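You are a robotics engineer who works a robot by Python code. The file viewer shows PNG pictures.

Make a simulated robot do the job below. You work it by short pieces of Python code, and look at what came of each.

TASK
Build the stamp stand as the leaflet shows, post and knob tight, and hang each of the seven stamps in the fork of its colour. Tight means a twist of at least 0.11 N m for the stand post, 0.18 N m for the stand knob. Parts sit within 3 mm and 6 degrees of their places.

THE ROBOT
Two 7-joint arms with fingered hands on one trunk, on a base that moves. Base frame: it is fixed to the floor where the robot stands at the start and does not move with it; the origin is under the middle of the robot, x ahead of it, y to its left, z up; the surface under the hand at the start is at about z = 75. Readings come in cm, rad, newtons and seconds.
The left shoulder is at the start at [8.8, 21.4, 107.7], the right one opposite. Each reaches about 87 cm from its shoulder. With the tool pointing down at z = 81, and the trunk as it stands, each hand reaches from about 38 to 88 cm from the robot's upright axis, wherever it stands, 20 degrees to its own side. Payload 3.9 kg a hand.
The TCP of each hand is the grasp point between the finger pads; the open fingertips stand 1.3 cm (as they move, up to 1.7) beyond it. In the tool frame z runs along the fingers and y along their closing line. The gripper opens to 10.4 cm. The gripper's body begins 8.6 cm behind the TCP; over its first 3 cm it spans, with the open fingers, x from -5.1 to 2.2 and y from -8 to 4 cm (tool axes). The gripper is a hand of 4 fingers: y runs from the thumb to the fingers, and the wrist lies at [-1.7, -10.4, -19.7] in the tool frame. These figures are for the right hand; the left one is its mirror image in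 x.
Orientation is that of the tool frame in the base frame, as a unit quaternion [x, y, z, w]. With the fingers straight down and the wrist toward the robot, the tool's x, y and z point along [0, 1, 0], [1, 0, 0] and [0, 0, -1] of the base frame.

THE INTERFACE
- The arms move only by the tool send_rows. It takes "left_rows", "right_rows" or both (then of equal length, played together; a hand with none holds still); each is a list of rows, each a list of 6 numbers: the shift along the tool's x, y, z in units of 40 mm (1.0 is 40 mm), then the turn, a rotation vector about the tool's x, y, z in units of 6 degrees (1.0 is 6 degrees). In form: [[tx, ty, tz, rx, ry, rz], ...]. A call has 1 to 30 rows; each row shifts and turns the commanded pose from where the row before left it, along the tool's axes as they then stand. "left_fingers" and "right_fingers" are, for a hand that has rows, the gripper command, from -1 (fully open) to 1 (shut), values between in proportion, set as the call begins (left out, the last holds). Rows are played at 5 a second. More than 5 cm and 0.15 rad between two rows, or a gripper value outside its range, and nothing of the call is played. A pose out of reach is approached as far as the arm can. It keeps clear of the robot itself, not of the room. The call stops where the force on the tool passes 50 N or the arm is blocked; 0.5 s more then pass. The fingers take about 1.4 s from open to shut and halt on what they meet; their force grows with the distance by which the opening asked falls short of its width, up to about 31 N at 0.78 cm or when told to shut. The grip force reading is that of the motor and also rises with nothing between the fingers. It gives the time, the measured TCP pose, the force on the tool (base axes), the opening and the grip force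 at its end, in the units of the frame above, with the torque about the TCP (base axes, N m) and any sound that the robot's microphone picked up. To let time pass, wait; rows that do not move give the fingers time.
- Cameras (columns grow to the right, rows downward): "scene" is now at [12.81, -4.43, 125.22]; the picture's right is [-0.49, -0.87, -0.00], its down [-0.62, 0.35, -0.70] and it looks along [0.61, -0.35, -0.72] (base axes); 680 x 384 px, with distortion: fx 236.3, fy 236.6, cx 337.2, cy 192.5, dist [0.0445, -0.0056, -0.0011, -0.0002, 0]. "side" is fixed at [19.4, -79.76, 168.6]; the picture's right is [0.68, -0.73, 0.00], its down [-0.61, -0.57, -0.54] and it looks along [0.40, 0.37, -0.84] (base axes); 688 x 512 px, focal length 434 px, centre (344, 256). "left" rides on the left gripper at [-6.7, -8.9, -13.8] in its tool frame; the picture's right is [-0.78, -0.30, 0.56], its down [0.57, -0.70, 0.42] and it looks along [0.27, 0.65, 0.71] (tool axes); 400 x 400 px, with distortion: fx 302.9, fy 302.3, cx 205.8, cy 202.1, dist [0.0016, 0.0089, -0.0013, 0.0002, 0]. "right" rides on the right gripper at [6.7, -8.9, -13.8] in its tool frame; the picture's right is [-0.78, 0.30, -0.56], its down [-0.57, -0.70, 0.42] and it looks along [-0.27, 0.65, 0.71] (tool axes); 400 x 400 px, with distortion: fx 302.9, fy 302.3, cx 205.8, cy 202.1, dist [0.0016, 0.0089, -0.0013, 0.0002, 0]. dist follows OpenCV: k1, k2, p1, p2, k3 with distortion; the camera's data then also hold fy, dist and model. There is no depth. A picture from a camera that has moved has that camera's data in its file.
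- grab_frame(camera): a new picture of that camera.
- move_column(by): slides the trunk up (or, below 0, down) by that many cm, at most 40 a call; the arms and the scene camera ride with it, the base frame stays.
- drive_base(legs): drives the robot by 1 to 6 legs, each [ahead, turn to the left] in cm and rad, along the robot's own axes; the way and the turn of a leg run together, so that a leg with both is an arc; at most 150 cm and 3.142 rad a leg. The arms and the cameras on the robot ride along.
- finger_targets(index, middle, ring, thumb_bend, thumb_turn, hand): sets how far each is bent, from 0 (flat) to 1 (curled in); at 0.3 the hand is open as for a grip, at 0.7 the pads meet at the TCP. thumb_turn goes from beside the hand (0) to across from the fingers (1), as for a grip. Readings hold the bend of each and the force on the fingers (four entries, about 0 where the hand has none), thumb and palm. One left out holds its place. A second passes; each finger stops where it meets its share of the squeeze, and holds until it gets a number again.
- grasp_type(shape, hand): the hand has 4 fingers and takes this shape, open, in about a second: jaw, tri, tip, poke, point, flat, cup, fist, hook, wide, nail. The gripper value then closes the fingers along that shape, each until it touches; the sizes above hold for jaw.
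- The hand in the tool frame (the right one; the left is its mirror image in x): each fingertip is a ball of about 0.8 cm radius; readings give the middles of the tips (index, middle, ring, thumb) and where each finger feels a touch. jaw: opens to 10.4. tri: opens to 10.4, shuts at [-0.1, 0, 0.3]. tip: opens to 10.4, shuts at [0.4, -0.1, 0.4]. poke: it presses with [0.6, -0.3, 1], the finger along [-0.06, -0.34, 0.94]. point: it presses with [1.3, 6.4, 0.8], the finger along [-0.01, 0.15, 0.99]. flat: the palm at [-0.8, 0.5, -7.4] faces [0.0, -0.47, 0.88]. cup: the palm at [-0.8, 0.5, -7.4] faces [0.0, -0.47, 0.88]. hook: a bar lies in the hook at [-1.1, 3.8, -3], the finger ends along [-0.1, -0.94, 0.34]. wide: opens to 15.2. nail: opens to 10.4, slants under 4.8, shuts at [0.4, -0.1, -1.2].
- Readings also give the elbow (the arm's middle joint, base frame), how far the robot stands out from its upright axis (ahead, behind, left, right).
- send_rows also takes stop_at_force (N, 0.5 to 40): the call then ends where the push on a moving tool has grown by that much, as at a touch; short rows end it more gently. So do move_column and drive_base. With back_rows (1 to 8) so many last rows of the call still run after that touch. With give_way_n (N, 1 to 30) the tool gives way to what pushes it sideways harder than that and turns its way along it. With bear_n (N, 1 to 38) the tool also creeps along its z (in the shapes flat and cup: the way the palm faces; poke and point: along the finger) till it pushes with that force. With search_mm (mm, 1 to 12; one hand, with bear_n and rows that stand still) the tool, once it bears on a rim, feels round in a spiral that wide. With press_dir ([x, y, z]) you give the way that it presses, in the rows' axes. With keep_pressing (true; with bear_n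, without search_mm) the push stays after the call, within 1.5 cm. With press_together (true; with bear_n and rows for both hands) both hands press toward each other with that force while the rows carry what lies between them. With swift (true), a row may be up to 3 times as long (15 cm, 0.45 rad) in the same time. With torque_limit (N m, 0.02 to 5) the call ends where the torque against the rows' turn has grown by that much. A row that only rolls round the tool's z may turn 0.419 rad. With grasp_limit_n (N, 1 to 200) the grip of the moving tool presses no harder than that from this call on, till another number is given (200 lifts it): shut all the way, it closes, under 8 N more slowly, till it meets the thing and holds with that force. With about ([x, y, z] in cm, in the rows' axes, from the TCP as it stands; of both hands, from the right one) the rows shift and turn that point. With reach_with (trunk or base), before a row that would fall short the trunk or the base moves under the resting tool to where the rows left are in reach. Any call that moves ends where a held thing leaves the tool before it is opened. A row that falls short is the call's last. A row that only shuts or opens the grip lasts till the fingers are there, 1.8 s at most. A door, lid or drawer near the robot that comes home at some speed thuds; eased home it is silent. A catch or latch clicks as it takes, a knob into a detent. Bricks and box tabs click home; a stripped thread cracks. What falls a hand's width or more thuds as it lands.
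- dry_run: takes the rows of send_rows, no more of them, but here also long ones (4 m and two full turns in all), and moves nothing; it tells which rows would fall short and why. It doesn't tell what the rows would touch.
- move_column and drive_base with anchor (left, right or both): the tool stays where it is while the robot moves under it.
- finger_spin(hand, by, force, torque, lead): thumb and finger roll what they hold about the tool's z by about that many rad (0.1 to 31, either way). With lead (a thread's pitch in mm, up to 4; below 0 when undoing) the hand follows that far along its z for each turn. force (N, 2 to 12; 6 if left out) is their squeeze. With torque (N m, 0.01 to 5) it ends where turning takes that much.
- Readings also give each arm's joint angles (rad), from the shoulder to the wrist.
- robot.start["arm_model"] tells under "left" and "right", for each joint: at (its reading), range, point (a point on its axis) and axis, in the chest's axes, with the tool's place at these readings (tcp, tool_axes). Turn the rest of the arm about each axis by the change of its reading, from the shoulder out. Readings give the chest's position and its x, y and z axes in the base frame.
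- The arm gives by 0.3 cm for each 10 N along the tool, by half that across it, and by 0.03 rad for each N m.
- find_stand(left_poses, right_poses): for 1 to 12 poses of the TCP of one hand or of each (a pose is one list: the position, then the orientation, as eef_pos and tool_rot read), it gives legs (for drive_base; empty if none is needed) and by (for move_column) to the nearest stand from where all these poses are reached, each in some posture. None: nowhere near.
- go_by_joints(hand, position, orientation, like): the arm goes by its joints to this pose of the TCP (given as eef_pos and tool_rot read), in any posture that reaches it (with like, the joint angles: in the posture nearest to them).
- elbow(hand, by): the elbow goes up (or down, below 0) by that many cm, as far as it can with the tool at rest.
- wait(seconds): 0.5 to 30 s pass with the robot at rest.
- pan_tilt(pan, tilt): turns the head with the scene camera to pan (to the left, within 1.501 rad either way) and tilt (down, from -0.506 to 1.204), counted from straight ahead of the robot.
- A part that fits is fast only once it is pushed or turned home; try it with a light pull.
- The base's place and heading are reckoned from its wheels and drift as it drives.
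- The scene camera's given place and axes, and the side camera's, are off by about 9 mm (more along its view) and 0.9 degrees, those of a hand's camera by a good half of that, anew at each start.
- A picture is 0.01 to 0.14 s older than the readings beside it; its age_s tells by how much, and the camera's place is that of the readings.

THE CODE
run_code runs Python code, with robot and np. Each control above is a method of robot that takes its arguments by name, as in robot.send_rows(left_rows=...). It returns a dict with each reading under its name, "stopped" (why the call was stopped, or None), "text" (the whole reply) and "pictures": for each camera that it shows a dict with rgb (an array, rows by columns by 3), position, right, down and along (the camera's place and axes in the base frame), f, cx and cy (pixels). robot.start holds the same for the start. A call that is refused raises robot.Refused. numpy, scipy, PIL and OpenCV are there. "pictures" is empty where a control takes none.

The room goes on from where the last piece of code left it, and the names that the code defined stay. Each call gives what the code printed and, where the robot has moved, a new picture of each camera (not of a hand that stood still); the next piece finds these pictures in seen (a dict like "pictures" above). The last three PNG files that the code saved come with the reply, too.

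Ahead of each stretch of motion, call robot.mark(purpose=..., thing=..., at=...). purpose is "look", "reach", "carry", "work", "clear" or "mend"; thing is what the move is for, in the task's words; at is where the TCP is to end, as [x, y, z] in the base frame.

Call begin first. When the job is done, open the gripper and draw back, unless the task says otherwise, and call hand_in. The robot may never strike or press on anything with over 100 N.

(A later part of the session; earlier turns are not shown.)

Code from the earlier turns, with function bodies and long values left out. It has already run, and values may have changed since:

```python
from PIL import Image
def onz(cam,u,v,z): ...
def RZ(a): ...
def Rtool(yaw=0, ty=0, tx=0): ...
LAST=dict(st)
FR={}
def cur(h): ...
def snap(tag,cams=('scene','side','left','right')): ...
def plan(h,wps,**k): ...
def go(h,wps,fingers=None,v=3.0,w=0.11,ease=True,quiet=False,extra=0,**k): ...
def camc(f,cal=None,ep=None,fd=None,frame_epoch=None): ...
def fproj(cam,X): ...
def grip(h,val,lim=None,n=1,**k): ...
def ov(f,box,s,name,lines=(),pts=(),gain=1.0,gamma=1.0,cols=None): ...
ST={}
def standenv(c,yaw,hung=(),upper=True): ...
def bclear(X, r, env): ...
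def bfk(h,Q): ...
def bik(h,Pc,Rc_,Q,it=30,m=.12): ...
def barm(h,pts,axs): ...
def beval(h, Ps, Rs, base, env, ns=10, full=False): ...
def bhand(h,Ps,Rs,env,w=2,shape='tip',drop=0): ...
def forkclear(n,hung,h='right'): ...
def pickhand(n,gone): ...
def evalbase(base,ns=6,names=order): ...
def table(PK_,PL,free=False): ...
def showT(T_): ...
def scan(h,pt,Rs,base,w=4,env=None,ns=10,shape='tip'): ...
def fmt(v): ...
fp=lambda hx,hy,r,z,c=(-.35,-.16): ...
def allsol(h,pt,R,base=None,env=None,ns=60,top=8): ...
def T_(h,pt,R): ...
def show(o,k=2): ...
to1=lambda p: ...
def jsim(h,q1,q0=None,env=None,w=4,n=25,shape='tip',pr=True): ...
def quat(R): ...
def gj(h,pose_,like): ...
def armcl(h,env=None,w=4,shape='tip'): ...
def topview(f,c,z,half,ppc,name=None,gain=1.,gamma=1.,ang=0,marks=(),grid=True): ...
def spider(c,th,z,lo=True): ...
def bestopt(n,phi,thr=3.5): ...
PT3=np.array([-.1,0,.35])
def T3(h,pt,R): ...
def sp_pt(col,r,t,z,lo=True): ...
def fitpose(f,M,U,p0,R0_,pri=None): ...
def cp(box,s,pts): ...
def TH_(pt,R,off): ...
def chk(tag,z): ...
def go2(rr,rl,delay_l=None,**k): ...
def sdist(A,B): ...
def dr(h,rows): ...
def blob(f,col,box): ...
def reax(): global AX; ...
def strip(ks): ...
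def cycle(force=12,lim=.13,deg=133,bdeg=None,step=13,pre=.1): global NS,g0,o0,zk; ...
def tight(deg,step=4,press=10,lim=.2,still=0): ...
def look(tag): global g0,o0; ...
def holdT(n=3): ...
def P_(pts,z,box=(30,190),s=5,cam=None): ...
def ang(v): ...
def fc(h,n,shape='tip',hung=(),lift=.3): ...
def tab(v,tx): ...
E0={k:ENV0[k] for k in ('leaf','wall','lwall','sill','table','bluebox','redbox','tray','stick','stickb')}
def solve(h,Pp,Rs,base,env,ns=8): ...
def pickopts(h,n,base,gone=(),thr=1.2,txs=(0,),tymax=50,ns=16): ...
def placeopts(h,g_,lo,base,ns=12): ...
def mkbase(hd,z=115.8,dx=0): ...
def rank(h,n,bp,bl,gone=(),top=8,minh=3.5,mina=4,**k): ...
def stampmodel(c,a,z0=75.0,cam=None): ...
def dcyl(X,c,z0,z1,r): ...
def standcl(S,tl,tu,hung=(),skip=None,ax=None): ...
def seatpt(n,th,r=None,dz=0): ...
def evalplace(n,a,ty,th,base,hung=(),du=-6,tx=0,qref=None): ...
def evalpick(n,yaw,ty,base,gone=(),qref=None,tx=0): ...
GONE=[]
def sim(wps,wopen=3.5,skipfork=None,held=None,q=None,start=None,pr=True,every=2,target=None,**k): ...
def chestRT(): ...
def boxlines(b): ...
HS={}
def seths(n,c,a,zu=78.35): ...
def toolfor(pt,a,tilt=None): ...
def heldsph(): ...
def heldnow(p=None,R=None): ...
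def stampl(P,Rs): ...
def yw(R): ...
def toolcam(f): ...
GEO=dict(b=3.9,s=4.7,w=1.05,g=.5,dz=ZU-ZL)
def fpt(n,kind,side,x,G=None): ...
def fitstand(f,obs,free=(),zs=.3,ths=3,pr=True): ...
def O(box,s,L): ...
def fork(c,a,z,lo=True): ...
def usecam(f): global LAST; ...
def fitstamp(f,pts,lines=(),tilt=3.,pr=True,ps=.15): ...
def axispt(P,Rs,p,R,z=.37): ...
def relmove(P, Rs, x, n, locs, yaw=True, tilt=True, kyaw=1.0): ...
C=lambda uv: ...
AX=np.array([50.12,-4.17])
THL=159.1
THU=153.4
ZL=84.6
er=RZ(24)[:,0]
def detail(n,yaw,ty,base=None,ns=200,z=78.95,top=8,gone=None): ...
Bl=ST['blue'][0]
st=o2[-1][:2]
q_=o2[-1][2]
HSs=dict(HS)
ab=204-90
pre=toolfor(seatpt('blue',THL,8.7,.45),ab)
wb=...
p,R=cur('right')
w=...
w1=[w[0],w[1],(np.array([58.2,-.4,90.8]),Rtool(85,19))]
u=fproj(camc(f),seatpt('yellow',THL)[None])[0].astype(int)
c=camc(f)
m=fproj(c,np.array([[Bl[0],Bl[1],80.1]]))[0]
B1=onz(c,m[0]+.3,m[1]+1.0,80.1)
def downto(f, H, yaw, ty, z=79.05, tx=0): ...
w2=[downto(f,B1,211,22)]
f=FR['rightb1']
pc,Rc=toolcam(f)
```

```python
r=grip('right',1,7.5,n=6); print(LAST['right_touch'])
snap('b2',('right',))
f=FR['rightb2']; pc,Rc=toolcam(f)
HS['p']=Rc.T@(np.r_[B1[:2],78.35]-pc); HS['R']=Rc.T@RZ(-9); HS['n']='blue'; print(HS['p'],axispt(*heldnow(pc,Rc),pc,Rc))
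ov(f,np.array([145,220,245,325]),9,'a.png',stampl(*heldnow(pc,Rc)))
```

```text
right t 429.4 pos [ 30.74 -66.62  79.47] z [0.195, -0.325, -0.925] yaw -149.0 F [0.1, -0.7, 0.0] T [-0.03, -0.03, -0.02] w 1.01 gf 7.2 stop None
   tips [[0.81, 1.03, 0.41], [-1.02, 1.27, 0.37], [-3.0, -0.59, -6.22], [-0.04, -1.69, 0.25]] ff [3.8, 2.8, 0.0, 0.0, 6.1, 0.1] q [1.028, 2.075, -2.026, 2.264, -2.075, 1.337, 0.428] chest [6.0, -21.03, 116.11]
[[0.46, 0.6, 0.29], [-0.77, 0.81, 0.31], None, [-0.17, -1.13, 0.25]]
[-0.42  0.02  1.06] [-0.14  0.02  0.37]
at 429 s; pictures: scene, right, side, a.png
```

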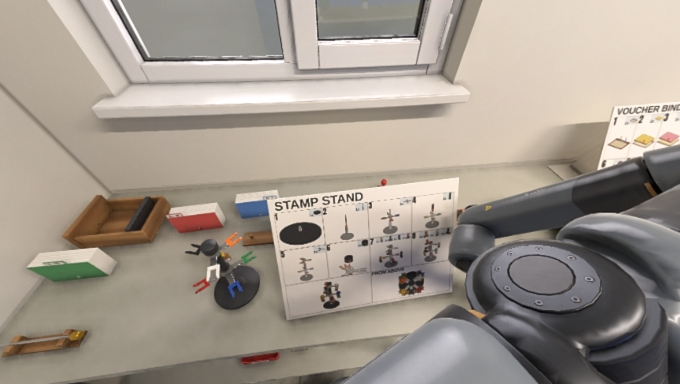

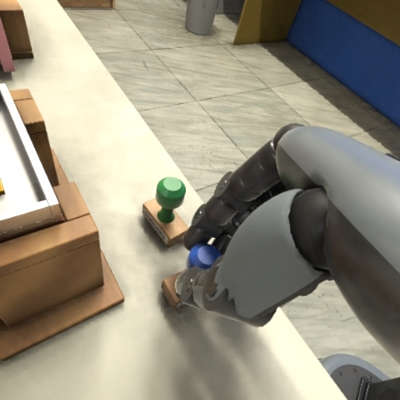

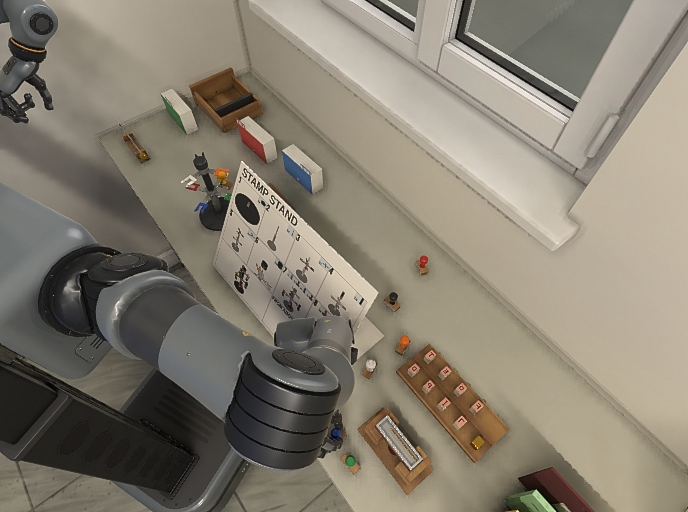

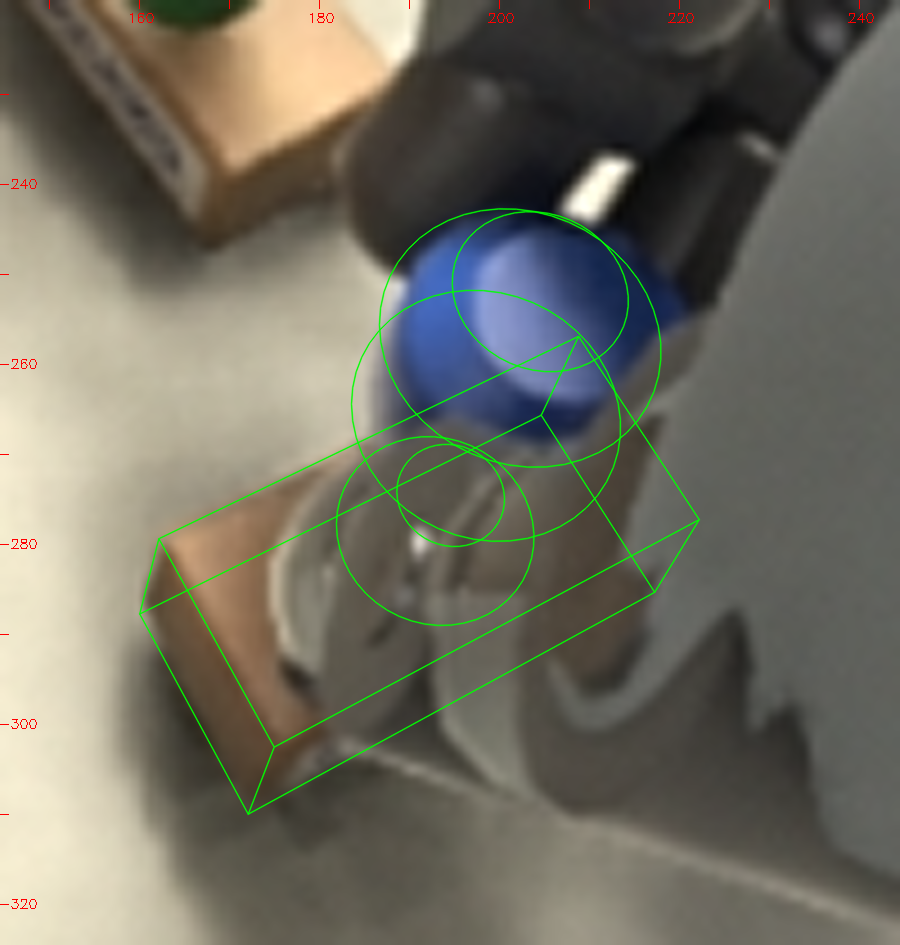

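```python
GONE.append('blue')
p,R=cur('right')
pre=toolfor(seatpt('blue',THL,8.9,.5),ab)
wb=[(p+[0,0,3.5],R),(np.array([33,-66,89.5]),Rtool(210,19)),(np.array([37.7,-56,97.5]),Rtool(204,12)),(np.array([42.3,-35,101.]),Rtool(200,4)),(np.array([42,-19,100.5]),Rtool(232,6)),(np.array([39.5,-11,96.]),Rtool(285,15)),(np.array([39.8,-8.8,89.5]),Rtool(324,21)),pre]
ob=sim(wb,wopen=1.2,held=heldsph(),v=3.6,w=.14,pr=False)
rows=plan('right',wb,v=3.6,w=.14); print(len(rows)); print(robot.dry_run(right_rows=rows[:30])['text'][:300])
```

```text
33 rows; max err 0.00 minq2 0.40 arm 3.5 leaf hand 1.9 greenh stand 0.7 fblue obj 1.3 fblue
33
every row is in reach
right fingertips at the last pose, as now bent (base frame): [[41.2, -9.2, 90.6], [40.1, -10.6, 90.0], [36.0, -12.4, 95.6], [38.6, -7.9, 90.5]]
at 429 s; pictures: scene, side
```

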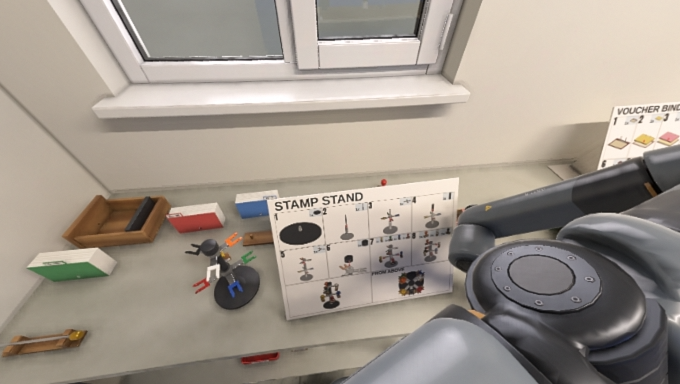

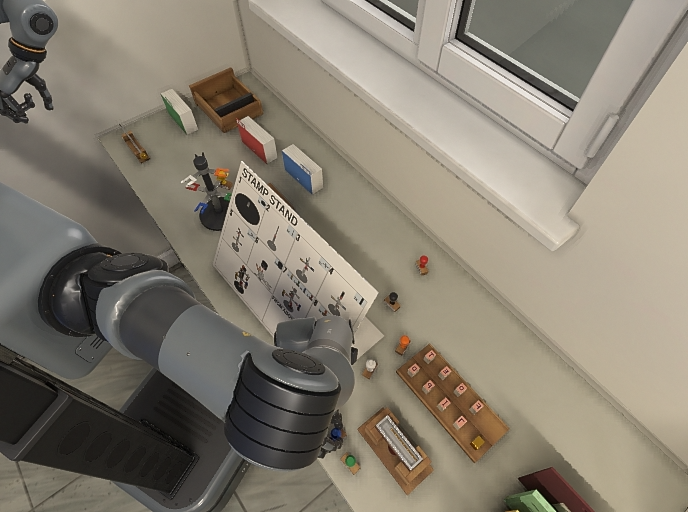

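```python
robot.mark(purpose='carry',thing='blue stamp',at=[float(v) for v in toolfor(seatpt('blue',THL,5.3,.3),ab)[0]])
r=go('right',wb,v=3.6,w=.14)
print(LAST['right_touch'])
snap('b3',('scene','side','right'))
f=FR['rightb3']; P,Rs=heldnow(*toolcam(f))
SP=lambda x: spider(x,x[3],x[2],True)+spider(x,x[4],x[2]+GEO['dz'],False)
x=np.r_[AX,ZL,THL,THU]
ov(f,np.array([110,170,250,330]),7,'a.png',stampl(P,Rs)+SP(x),gamma=.7)
ov(f,np.array([0,0,250,330]),4,'b.png',SP(x),gamma=.7)
u=fproj(camc(FR['sceneb3']),P[None])[0].astype(int)
ov(FR['sceneb3'],np.array([u[0]-45,u[1]-55,u[0]+45,u[1]+35]),11,'c.png',stampl(P,Rs)+SP(x))
```

```text
right t 436.9 pos [42.02 -7.69 86.24] z [0.165, 0.336, -0.927] yaw -26.1 F [-0.1, 0.9, -0.5] T [0.01, -0.03, 0.03] w 1.19 gf 7.5 stop None
   tips [[0.74, 0.96, 0.44], [-1.02, 1.27, 0.37], [-3.0, -0.53, -6.4], [0.02, -1.61, 0.2]] ff [4.2, 3.7, 0.0, 0.1, 7.1, 0.0] q [2.019, 0.333, -1.911, 2.075, -2.007, 1.354, -0.037] chest [6.09, -21.14, 116.04]
[[0.4, 0.56, 0.33], [-0.79, 0.81, 0.42], None, [-0.12, -0.99, 0.21]]
at 437 s; pictures: scene, right, side, a.png, b.png, c.png
```

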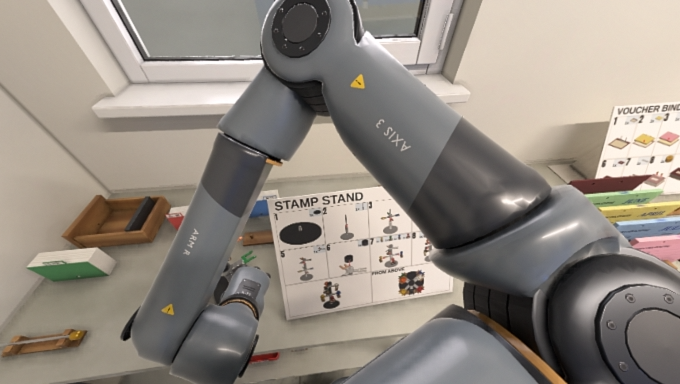

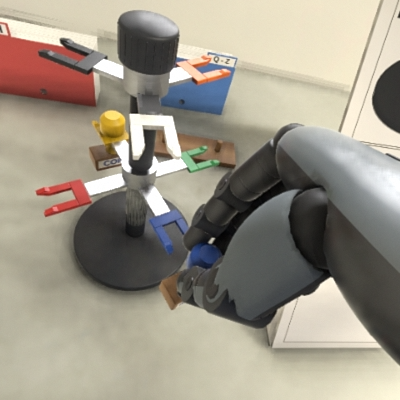

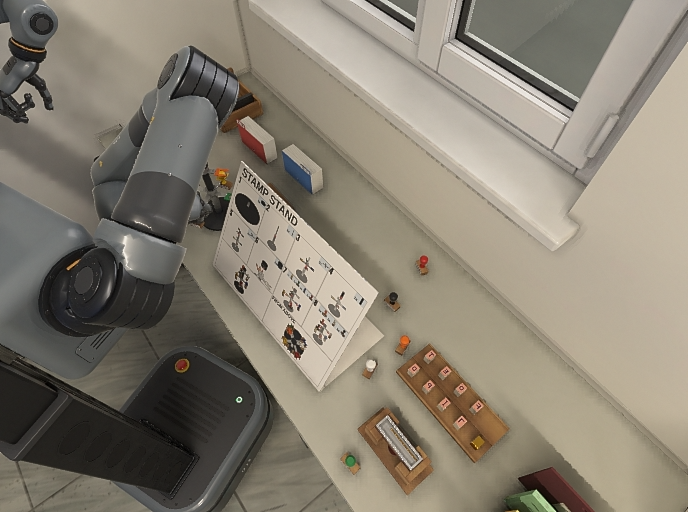

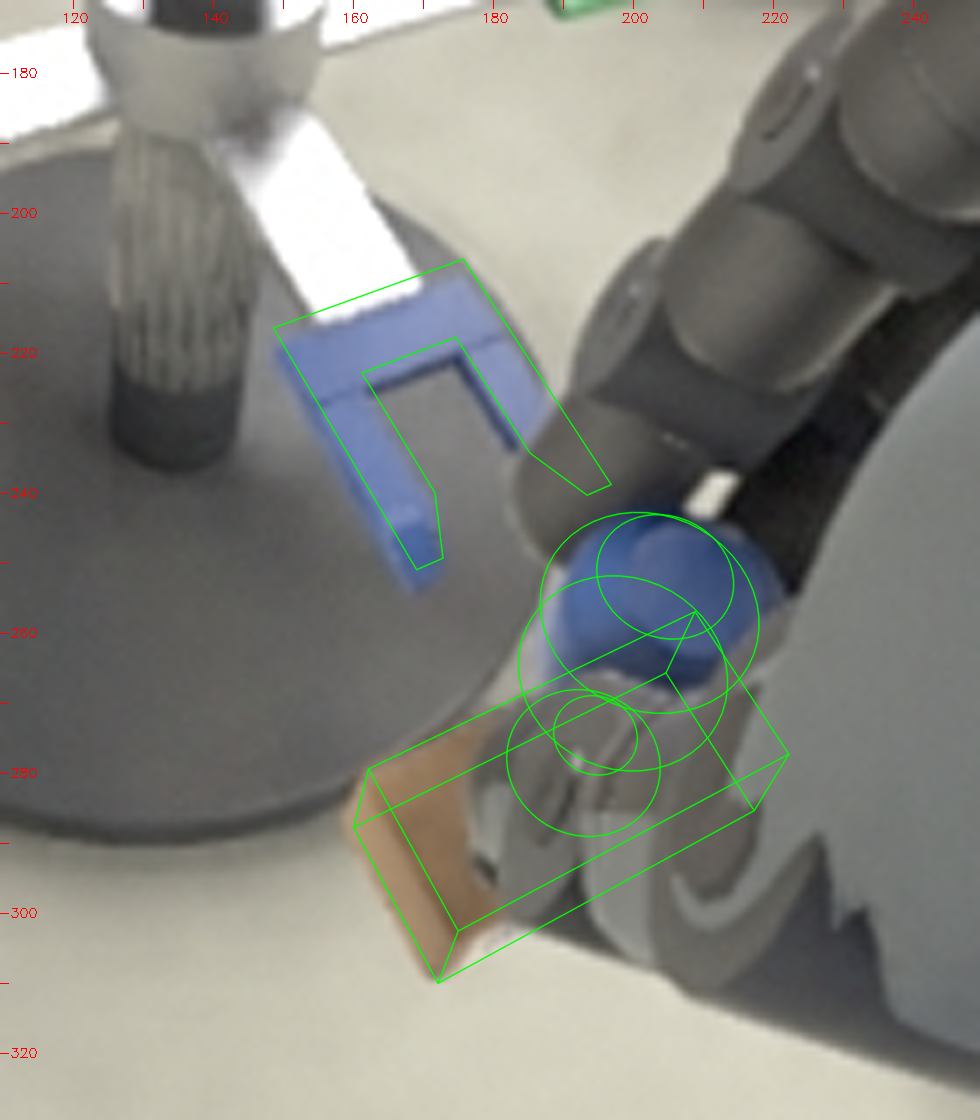

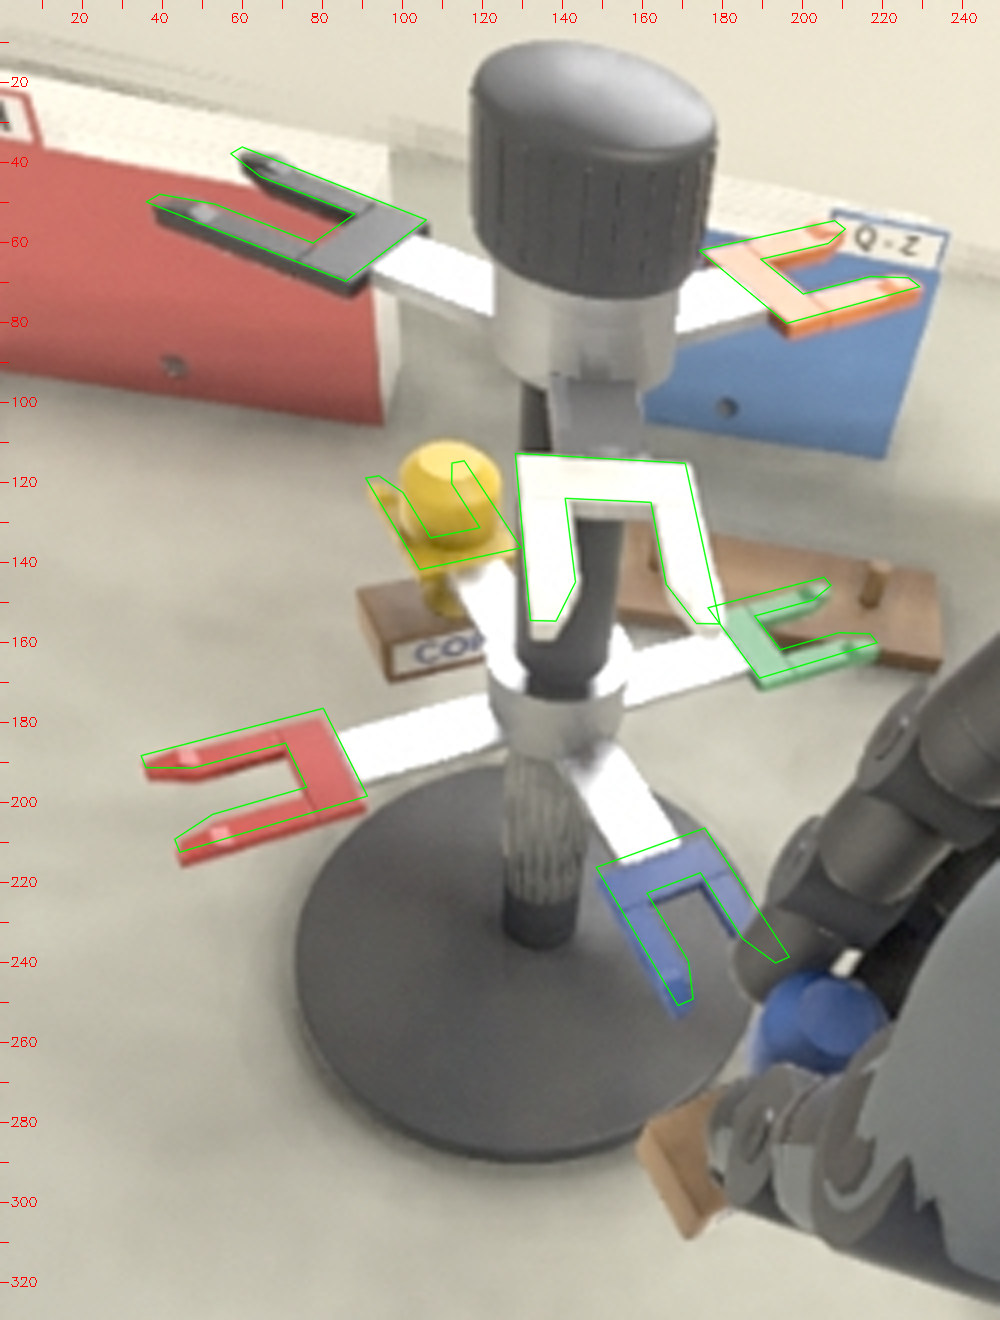

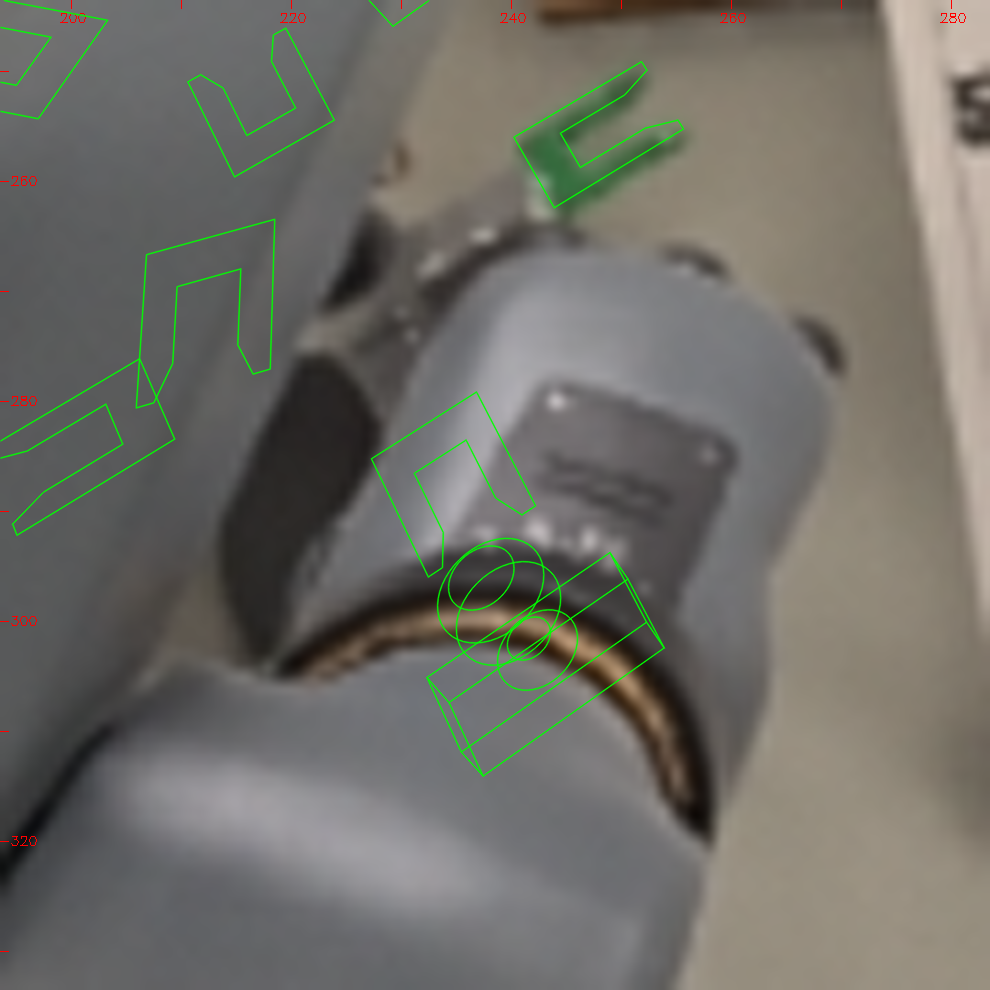

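```python
Lc=np.array([44.2,-37.3,88.3]); best=[]
c_,R_,h_=E0['leaf']; print(R_.round(2))
for k,f_ in FR.items():
    try: c=camc(f_)
    except Exception as e: continue
    for nm,pt in (('fin',Lc+R_@np.array([0,0,0])),):
        d=pt-c['position']; 
        if d@c['along']<=0: continue
        u=fproj(c,pt[None])[0]; H_,W_=c['rgb'].shape[:2]
        if -60<u[0]<W_+60 and -60<u[1]<H_+60 and d[0]>0: best.append((np.linalg.norm(d)/c['f'],k,u.round()))
print(sorted(best)[:14])
yb=[]
for k,f_ in FR.items():
    try: c=camc(f_)
    except Exception as e: continue
    for n in ST:
        pt=np.r_[ST[n][0][:2],75.7]; d=c['position']-pt; nrm=RZ(ST[n][1]+90)[:,0]
        if -d@c['along']<=0: continue
        u=fproj(c,pt[None])[0]; H_,W_=c['rgb'].shape[:2]
        if 10<u[0]<W_-10 and 10<u[1]<H_-10 and np.linalg.norm(d)<45 and abs(d@nrm)/np.linalg.norm(d)>.3: yb.append((n,int(np.sign(d@nrm)),round(np.linalg.norm(d)),k,u.round().astype(int).tolist()))
for n in ST:
    for s in (1,-1): print(n,s,sorted([y[2:] for y in yb if y[0]==n and y[1]==s])[:4])
```

```text
[[-0.1  -0.49  0.87]
 [-1.    0.05 -0.09]
 [-0.   -0.87 -0.49]]
[(np.float64(0.09831253341370946), 'right0', array([ 81., 248.])), (np.float64(0.13234634714339513), 'right17', array([ 56., 279.])), (np.float64(0.1325209547425171), 'right26', array([ 55., 279.])), (np.float64(0.13287364173618857), 'right25', array([ 57., 279.])), (np.float64(0.13905466024065138), 'left221', array([251.,   4.])), (np.float64(0.13955561142561979), 'left220', array([252.,   3.])), (np.float64(0.13987082465884512), 'left190', array([247.,   5.])), (np.float64(0.1401823251423439), 'left191', array([247.,   3.])), (np.float64(0.14053968689758126), 'left17', array([245.,   9.])), (np.float64(0.14785077138940905), 'righte5', array([448., 412.])),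 (np.float64(0.15250618775318556), 'rightd1', array([401., 432.])), (np.float64(0.15292876224438828), 'rightd2', array([402., 431.])), (np.float64(0.15714738331381836), 'rightd0', array([384., 433.])), (np.float64(0.158681799669549), 'righte4', array([376., 406.]))]
yellow 1 [(44, 'righte1', [312, 173]), (44, 'righte2', [312, 173])]
yellow -1 []
red 1 []
red -1 []
black 1 []
black -1 []
orange 1 []
orange -1 []
white 1 []
white -1 []
blue 1 []
blue -1 []
green 1 []
green -1 [(24, 'rightb1', [165, 220]), (24, 'rightb2', [165, 220]), (27, 'rightb0', [162, 241])]
at 437 s; pictures: none, as the robot has not moved
```

```python
print([k for k in FR][:60])
Image.fromarray(FR['right0']['rgb']).resize((1000,1000),Image.LANCZOS).save('a.png')
ov(FR['sidec0'],np.array([255,270,345,370]),10,'b.png',gamma=.8)
ov(FR['sideb2'],np.array([330,240,450,480]),5,'c.png',gamma=.6)
```

```text
['scene0', 'right0', 'left0', 'side0', 'scene0b', 'side0b', 'left0b', 'scene1', 'side1', 'left1', 'scene2', 'side2', 'left2', 'left3', 'left4', 'scene4', 'side4', 'left5', 'scene5', 'side5', 'left6', 'scene6', 'side6', 'left7', 'scene7', 'left8', 'scene8', 'side8', 'left9', 'left10', 'scene10', 'left11', 'scene11', 'left12', 'left13', 'scene13', 'left14', 'scene14', 'left15', 'scene15', 'side15', 'left16', 'scene16', 'side16', 'left17', 'scene17', 'right17', 'side17', 'left18', 'scene18', 'left190', 'scene190', 'left191', 'scene191', 'left20', 'scene20', 'left21', 'scene21', 'left220', 'left221']
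Traceback (most recent call last):
  File "code214", line 4, in <module>
    ov(FR['sideb2'],np.array([330,240,450,480]),5,'c.png',gamma=.6)
       ~~^^^^^^^^^^
KeyError: 'sideb2'
at 437 s; pictures: a.png, b.png
```

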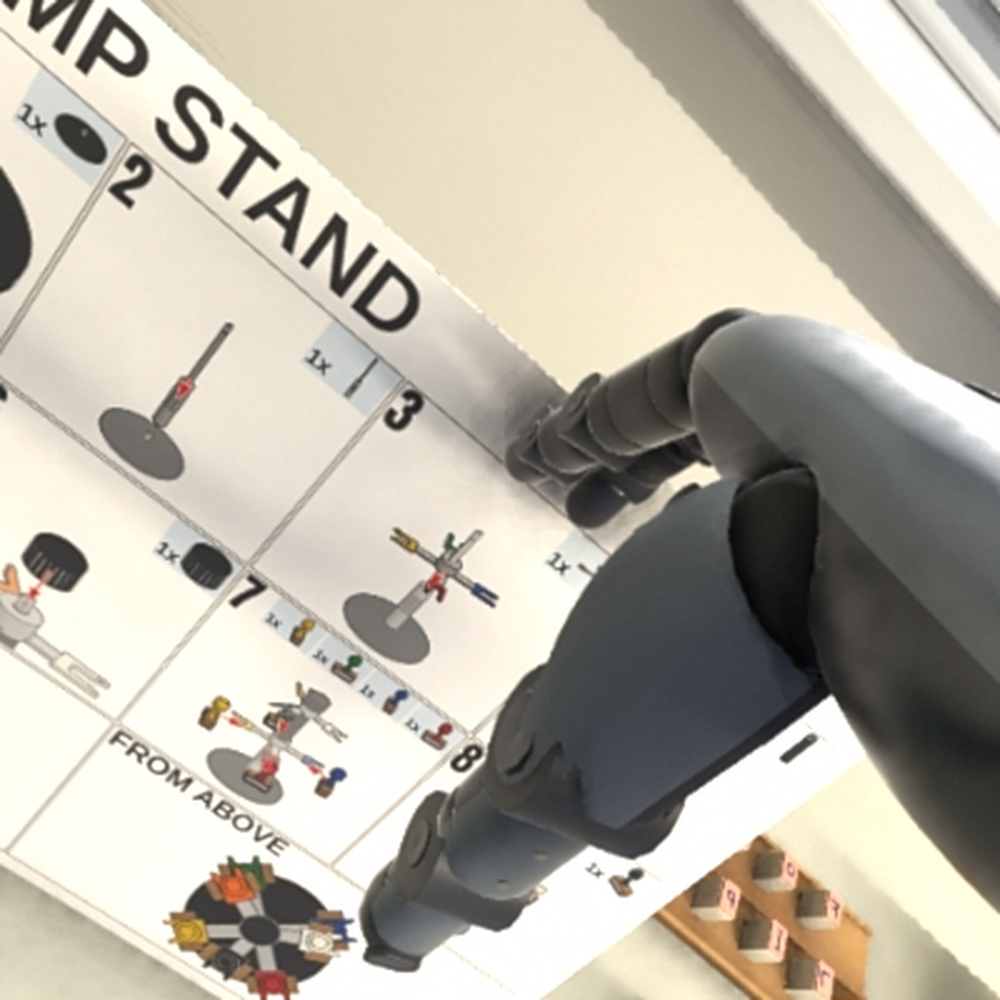

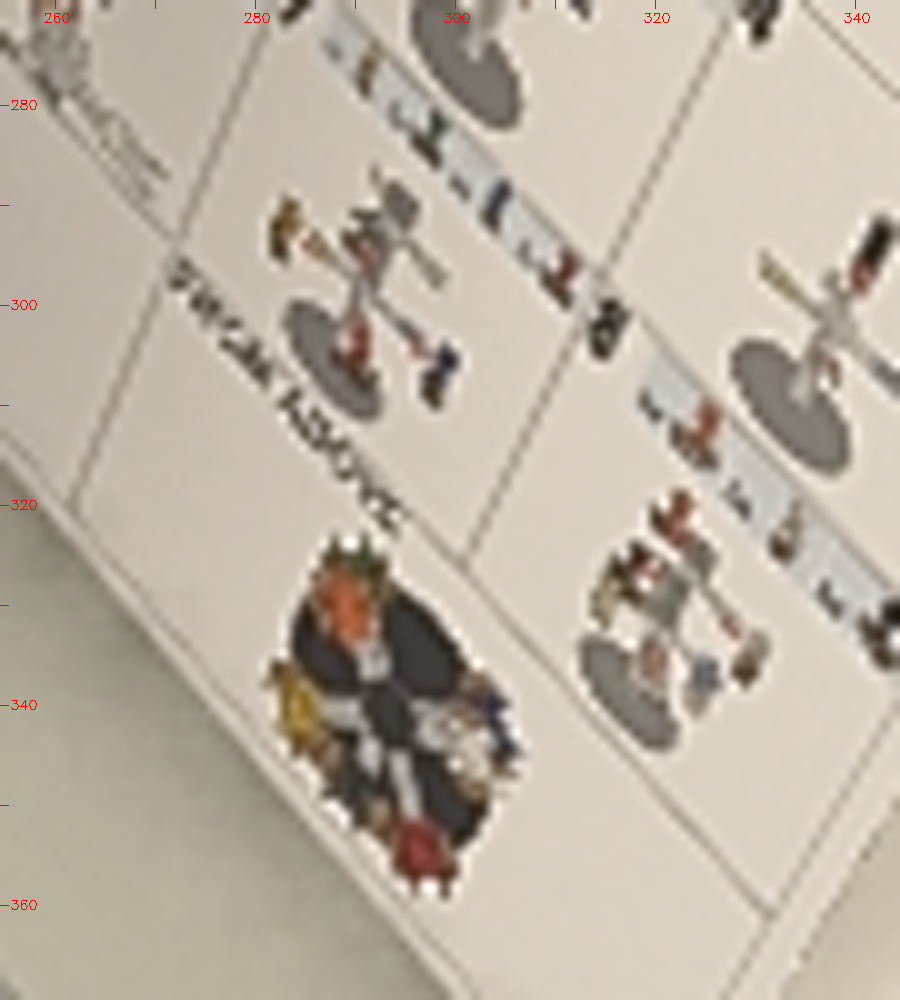

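```python
ov(FR['right0'],np.array([70,235,190,330]),9,'a.png')
ov(FR['sideb3'],np.array([335,245,445,480]),5,'b.png',gamma=.6)
ov(FR['righte1'],np.array([280,145,345,200]),12,'c.png',gamma=.7)
```

```text
at 437 s; pictures: a.png, b.png, c.png
```

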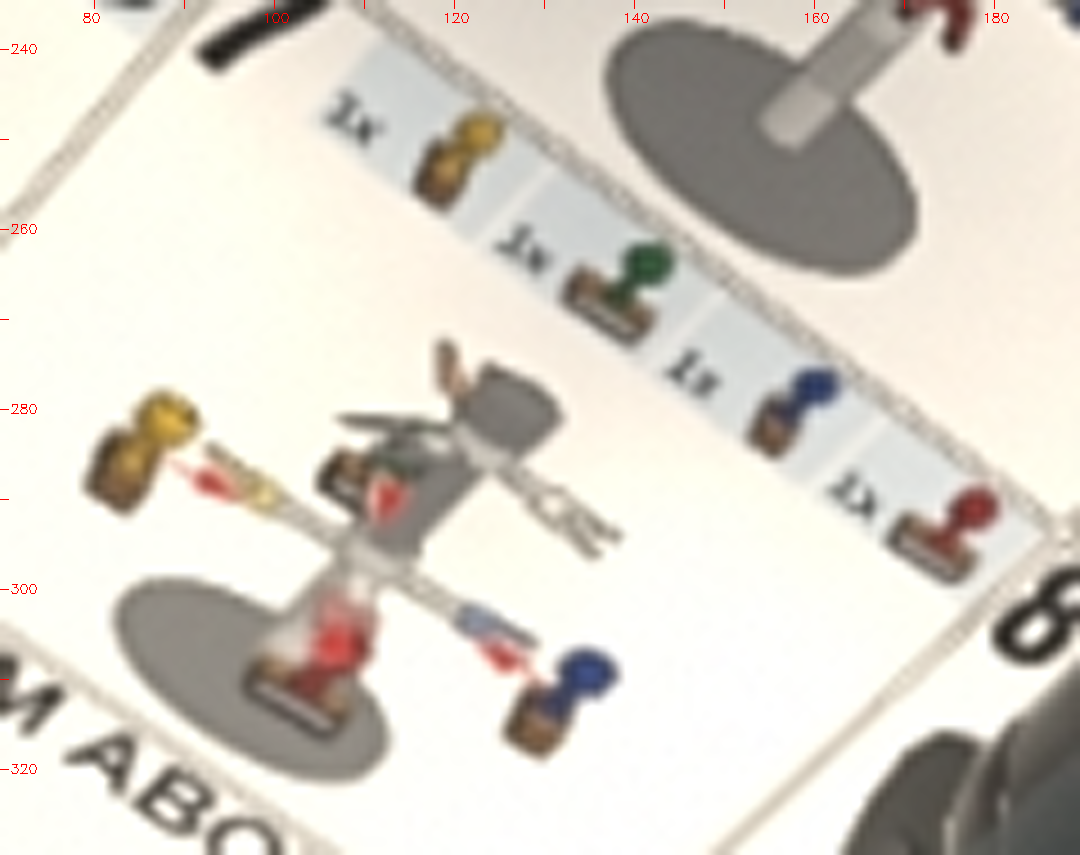

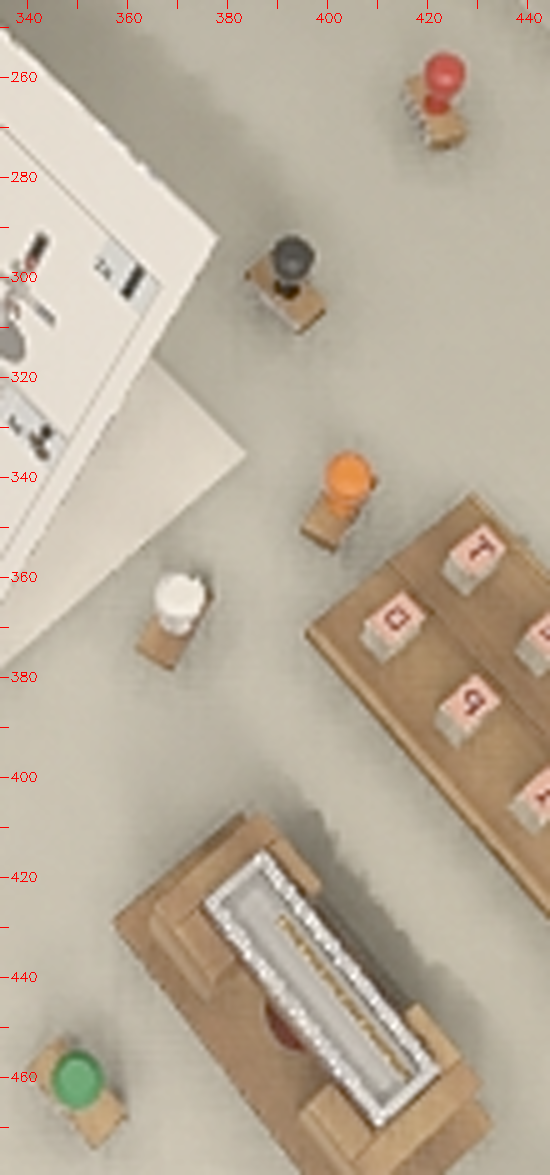

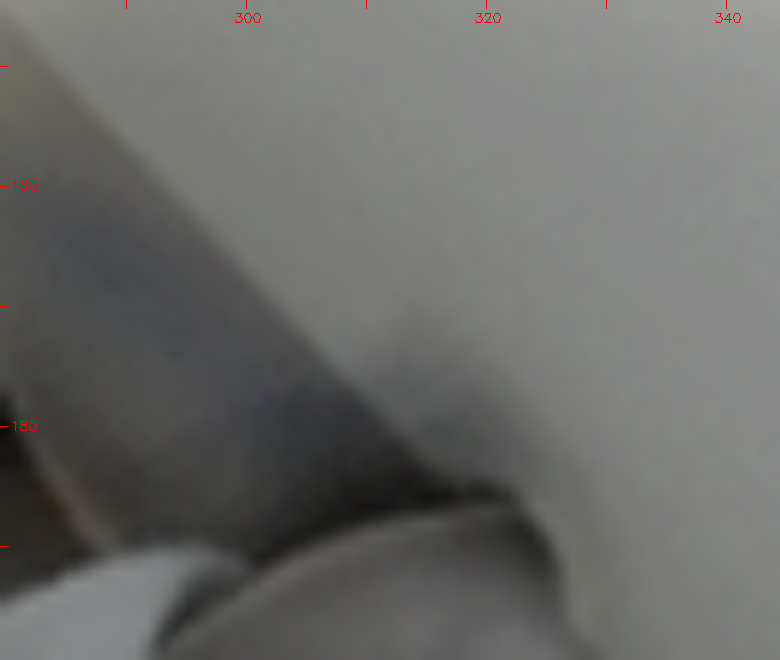

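```python
f=FR['rightb3']
ov(f,np.array([140,195,230,315]),9,'a.png',gamma=.8)
ov(f,np.array([30,30,230,220]),5,'b.png',gamma=1.1)
```

```text
at 437 s; pictures: a.png, b.png
```

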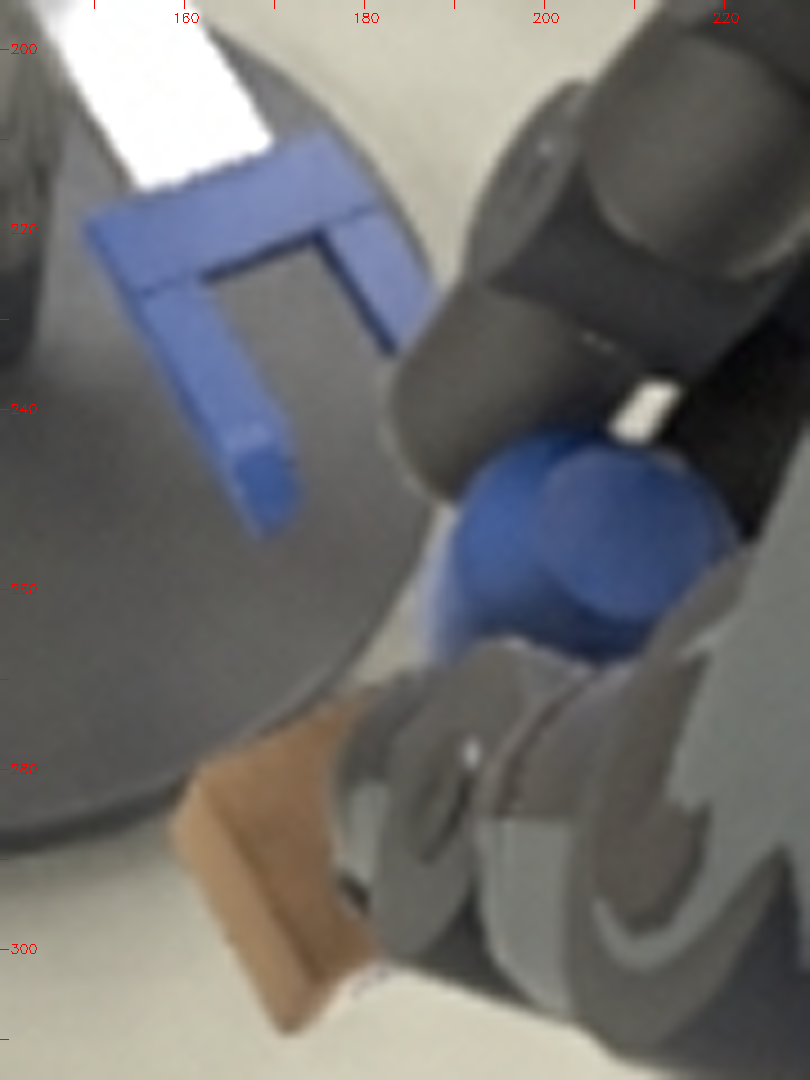

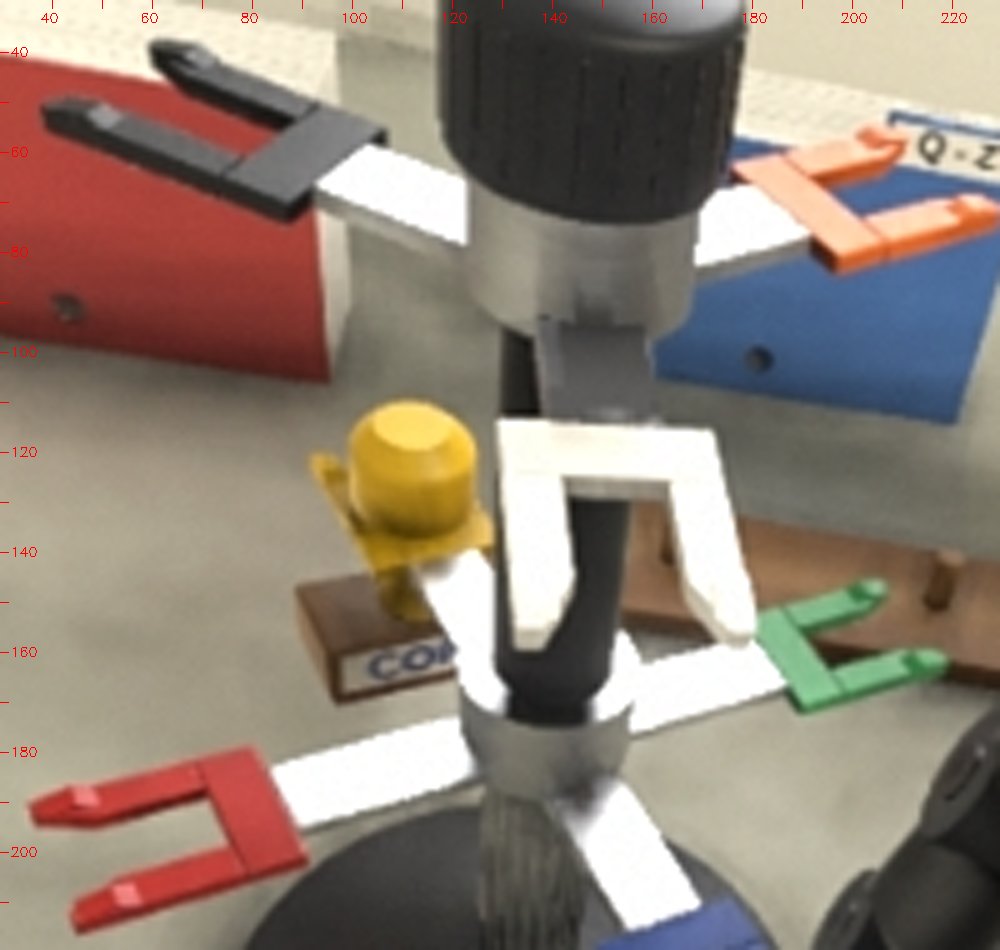

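```python
obs=O((140,195),9,[('blue','b',1,(322,130)),('blue','b',-1,(88,218)),('blue','s',1,(377,205)),('blue','s',-1,(140,293)),('blue','sg',1,(320,225)),('blue','sg',-1,(200,273))])
obs+=O((30,30),5,[('white','b',-1,(498,419)),('white','b',1,(714,429)),('red','b',-1,(253,746)),('red','b',1,(309,853)),('red','s',-1,(198,760)),('red','s',1,(246,869)),('green','b',-1,(803,701)),('green','s',-1,(841,691)),('green','s',1,(781,603)),('black','b',-1,(385,128)),('black','b',1,(289,207)),('black','s',-1,(319,103)),('black','s',1,(221,177)),('orange','b',-1,(838,258)),('orange','b',1,(732,164)),('orange','s',-1,(888,246)),('orange','s',1,(783,153))])
x=fitstand(f,obs); TC=toolcam(f); C=lambda uv: cp((140,195),9,[uv])[0]
print(np.round([fproj(camc(f),(heldnow(*TC)[1]@np.array(m)+heldnow(*TC)[0])[None])[0] for m in [(1.87,.87,-1.95),(1.87,-.87,-1.95),(-1.87,.87,-1.95)]]))
P,Rs=fitstamp(f,[((0,0,1.75),C((623,533))),((1.87,-.87,-1.95),C((196,768))),((1.87,.87,-1.95),C((318,978))),((1.87,.87,-3.35),C((290,1038))),((1.87,-.87,-3.35),C((168,828)))],[((1.87,-.87,-1.95),(-1.87,-.87,-1.95),C((362,695)))],ps=.1,tilt=6)
F_=RZ(x[3]+45).T
print(F_@(P-x[:3]),F_@Rs[:,2],F_@Rs[:,0],axispt(P,Rs,*TC))
ov(f,np.array([140,195,230,315]),9,'a.png',stampl(P,Rs)+SP(x),gamma=.8)
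```

```text
x [ 49.94  -4.21  84.67 158.89 153.31] sd [0.02 0.01 0.02 0.15 0.19] res [ 1.2 -0.8 -0.2 -0.7  0.7 -0.5 -0.5  0.3  0.3 -0.1  0.1 -0.3 -0.   0.8 -0.4  1.2  0.5 -1.   0.3 -0.2 -0.7 -0.6  0.4  0.3  0.2  0.6  1.2  0.   0.2  0.2  0.2
 -0.1 -1.  -0.4  0.5 -0.2 -1.4  0.1  0.3  0.1 -0.5  0.5  0.2 -0.3 -0.6  0.4]
[[175. 303.]
 [162. 279.]
 [222. 277.]]
dP [-0.09 -0.09  0.01] dR [ 3.6 -1.8  1.1] sd [0.04 0.03 0.08] [0.5 0.6 0.9] res [-0.7  0.3  1.5 -0.6  0.6 -0.  -1.7  0.4  0.8  1.8  1.9]
[8.81 0.02 0.49] [0.05 0.04 1.  ] [ 0.02 -1.    0.04] [-0.33 -0.02  0.37]
at 437 s; pictures: a.png
```

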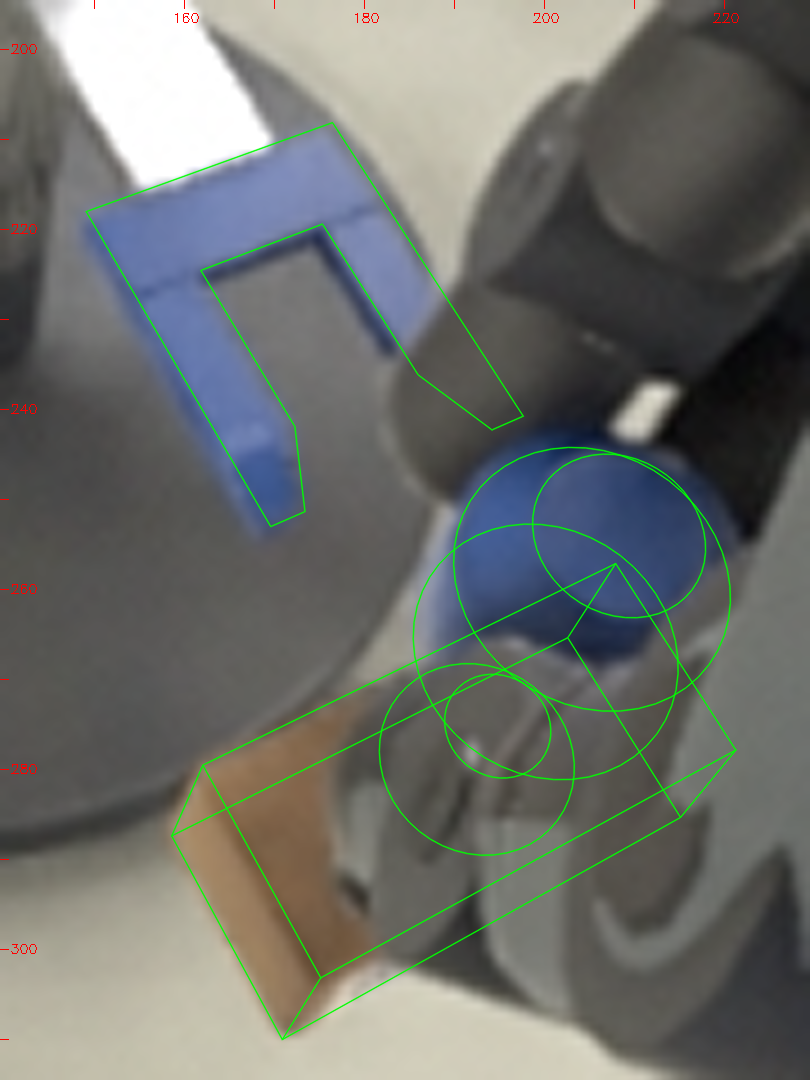

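```python
HS['p']=TC[1].T@(P-TC[0]); HS['R']=TC[1].T@Rs
w=relmove(P,Rs,x,'blue',[(7.6,-.02,.5),(6.4,-.02,.48)],tilt=False,kyaw=.8)
o=sim(w,wopen=1.2,skipfork='blue',v=.8,pr=False)
r=go('right',w,v=.8,stop_at_force=3.5)
print(LAST['right_touch'])
snap('b4',('right',))
f=FR['rightb4']; P,Rs=heldnow(*toolcam(f))
ov(f,np.array([140,195,230,315]),9,'a.png',gamma=.8)
ov(f,np.array([30,40,250,240]),5,'b.png',gamma=1.1)
print(F_@(P-x[:3]))
```

```text
turn -1.0 tilt 3.7
6 rows; max err 0.01 minq2 0.33 arm 12.8 leaf hand 3.2 leaf stand 2.7 fwhite obj 99.0 
right t 438.6 pos [44.17 -6.75 86.25] z [0.17, 0.335, -0.927] yaw -27.0 F [-0.2, -0.1, 0.4] T [-0.01, -0.01, -0.01] w 1.12 gf 4.7 stop None
   tips [[0.74, 0.96, 0.44], [-1.02, 1.27, 0.37], [-3.0, -0.53, -6.4], [-0.04, -1.67, 0.31]] ff [3.2, 3.8, 0.0, 0.0, 6.1, 0.0] q [2.009, 0.351, -1.922, 2.011, -2.0, 1.325, -0.099] chest [6.11, -21.15, 116.04]
[[0.32, 0.54, 0.33], [-0.76, 0.84, 0.48], None, [-0.18, -1.11, 0.27]]
[6.4  0.06 0.45]
at 439 s; pictures: scene, right, side, a.png, b.png
```

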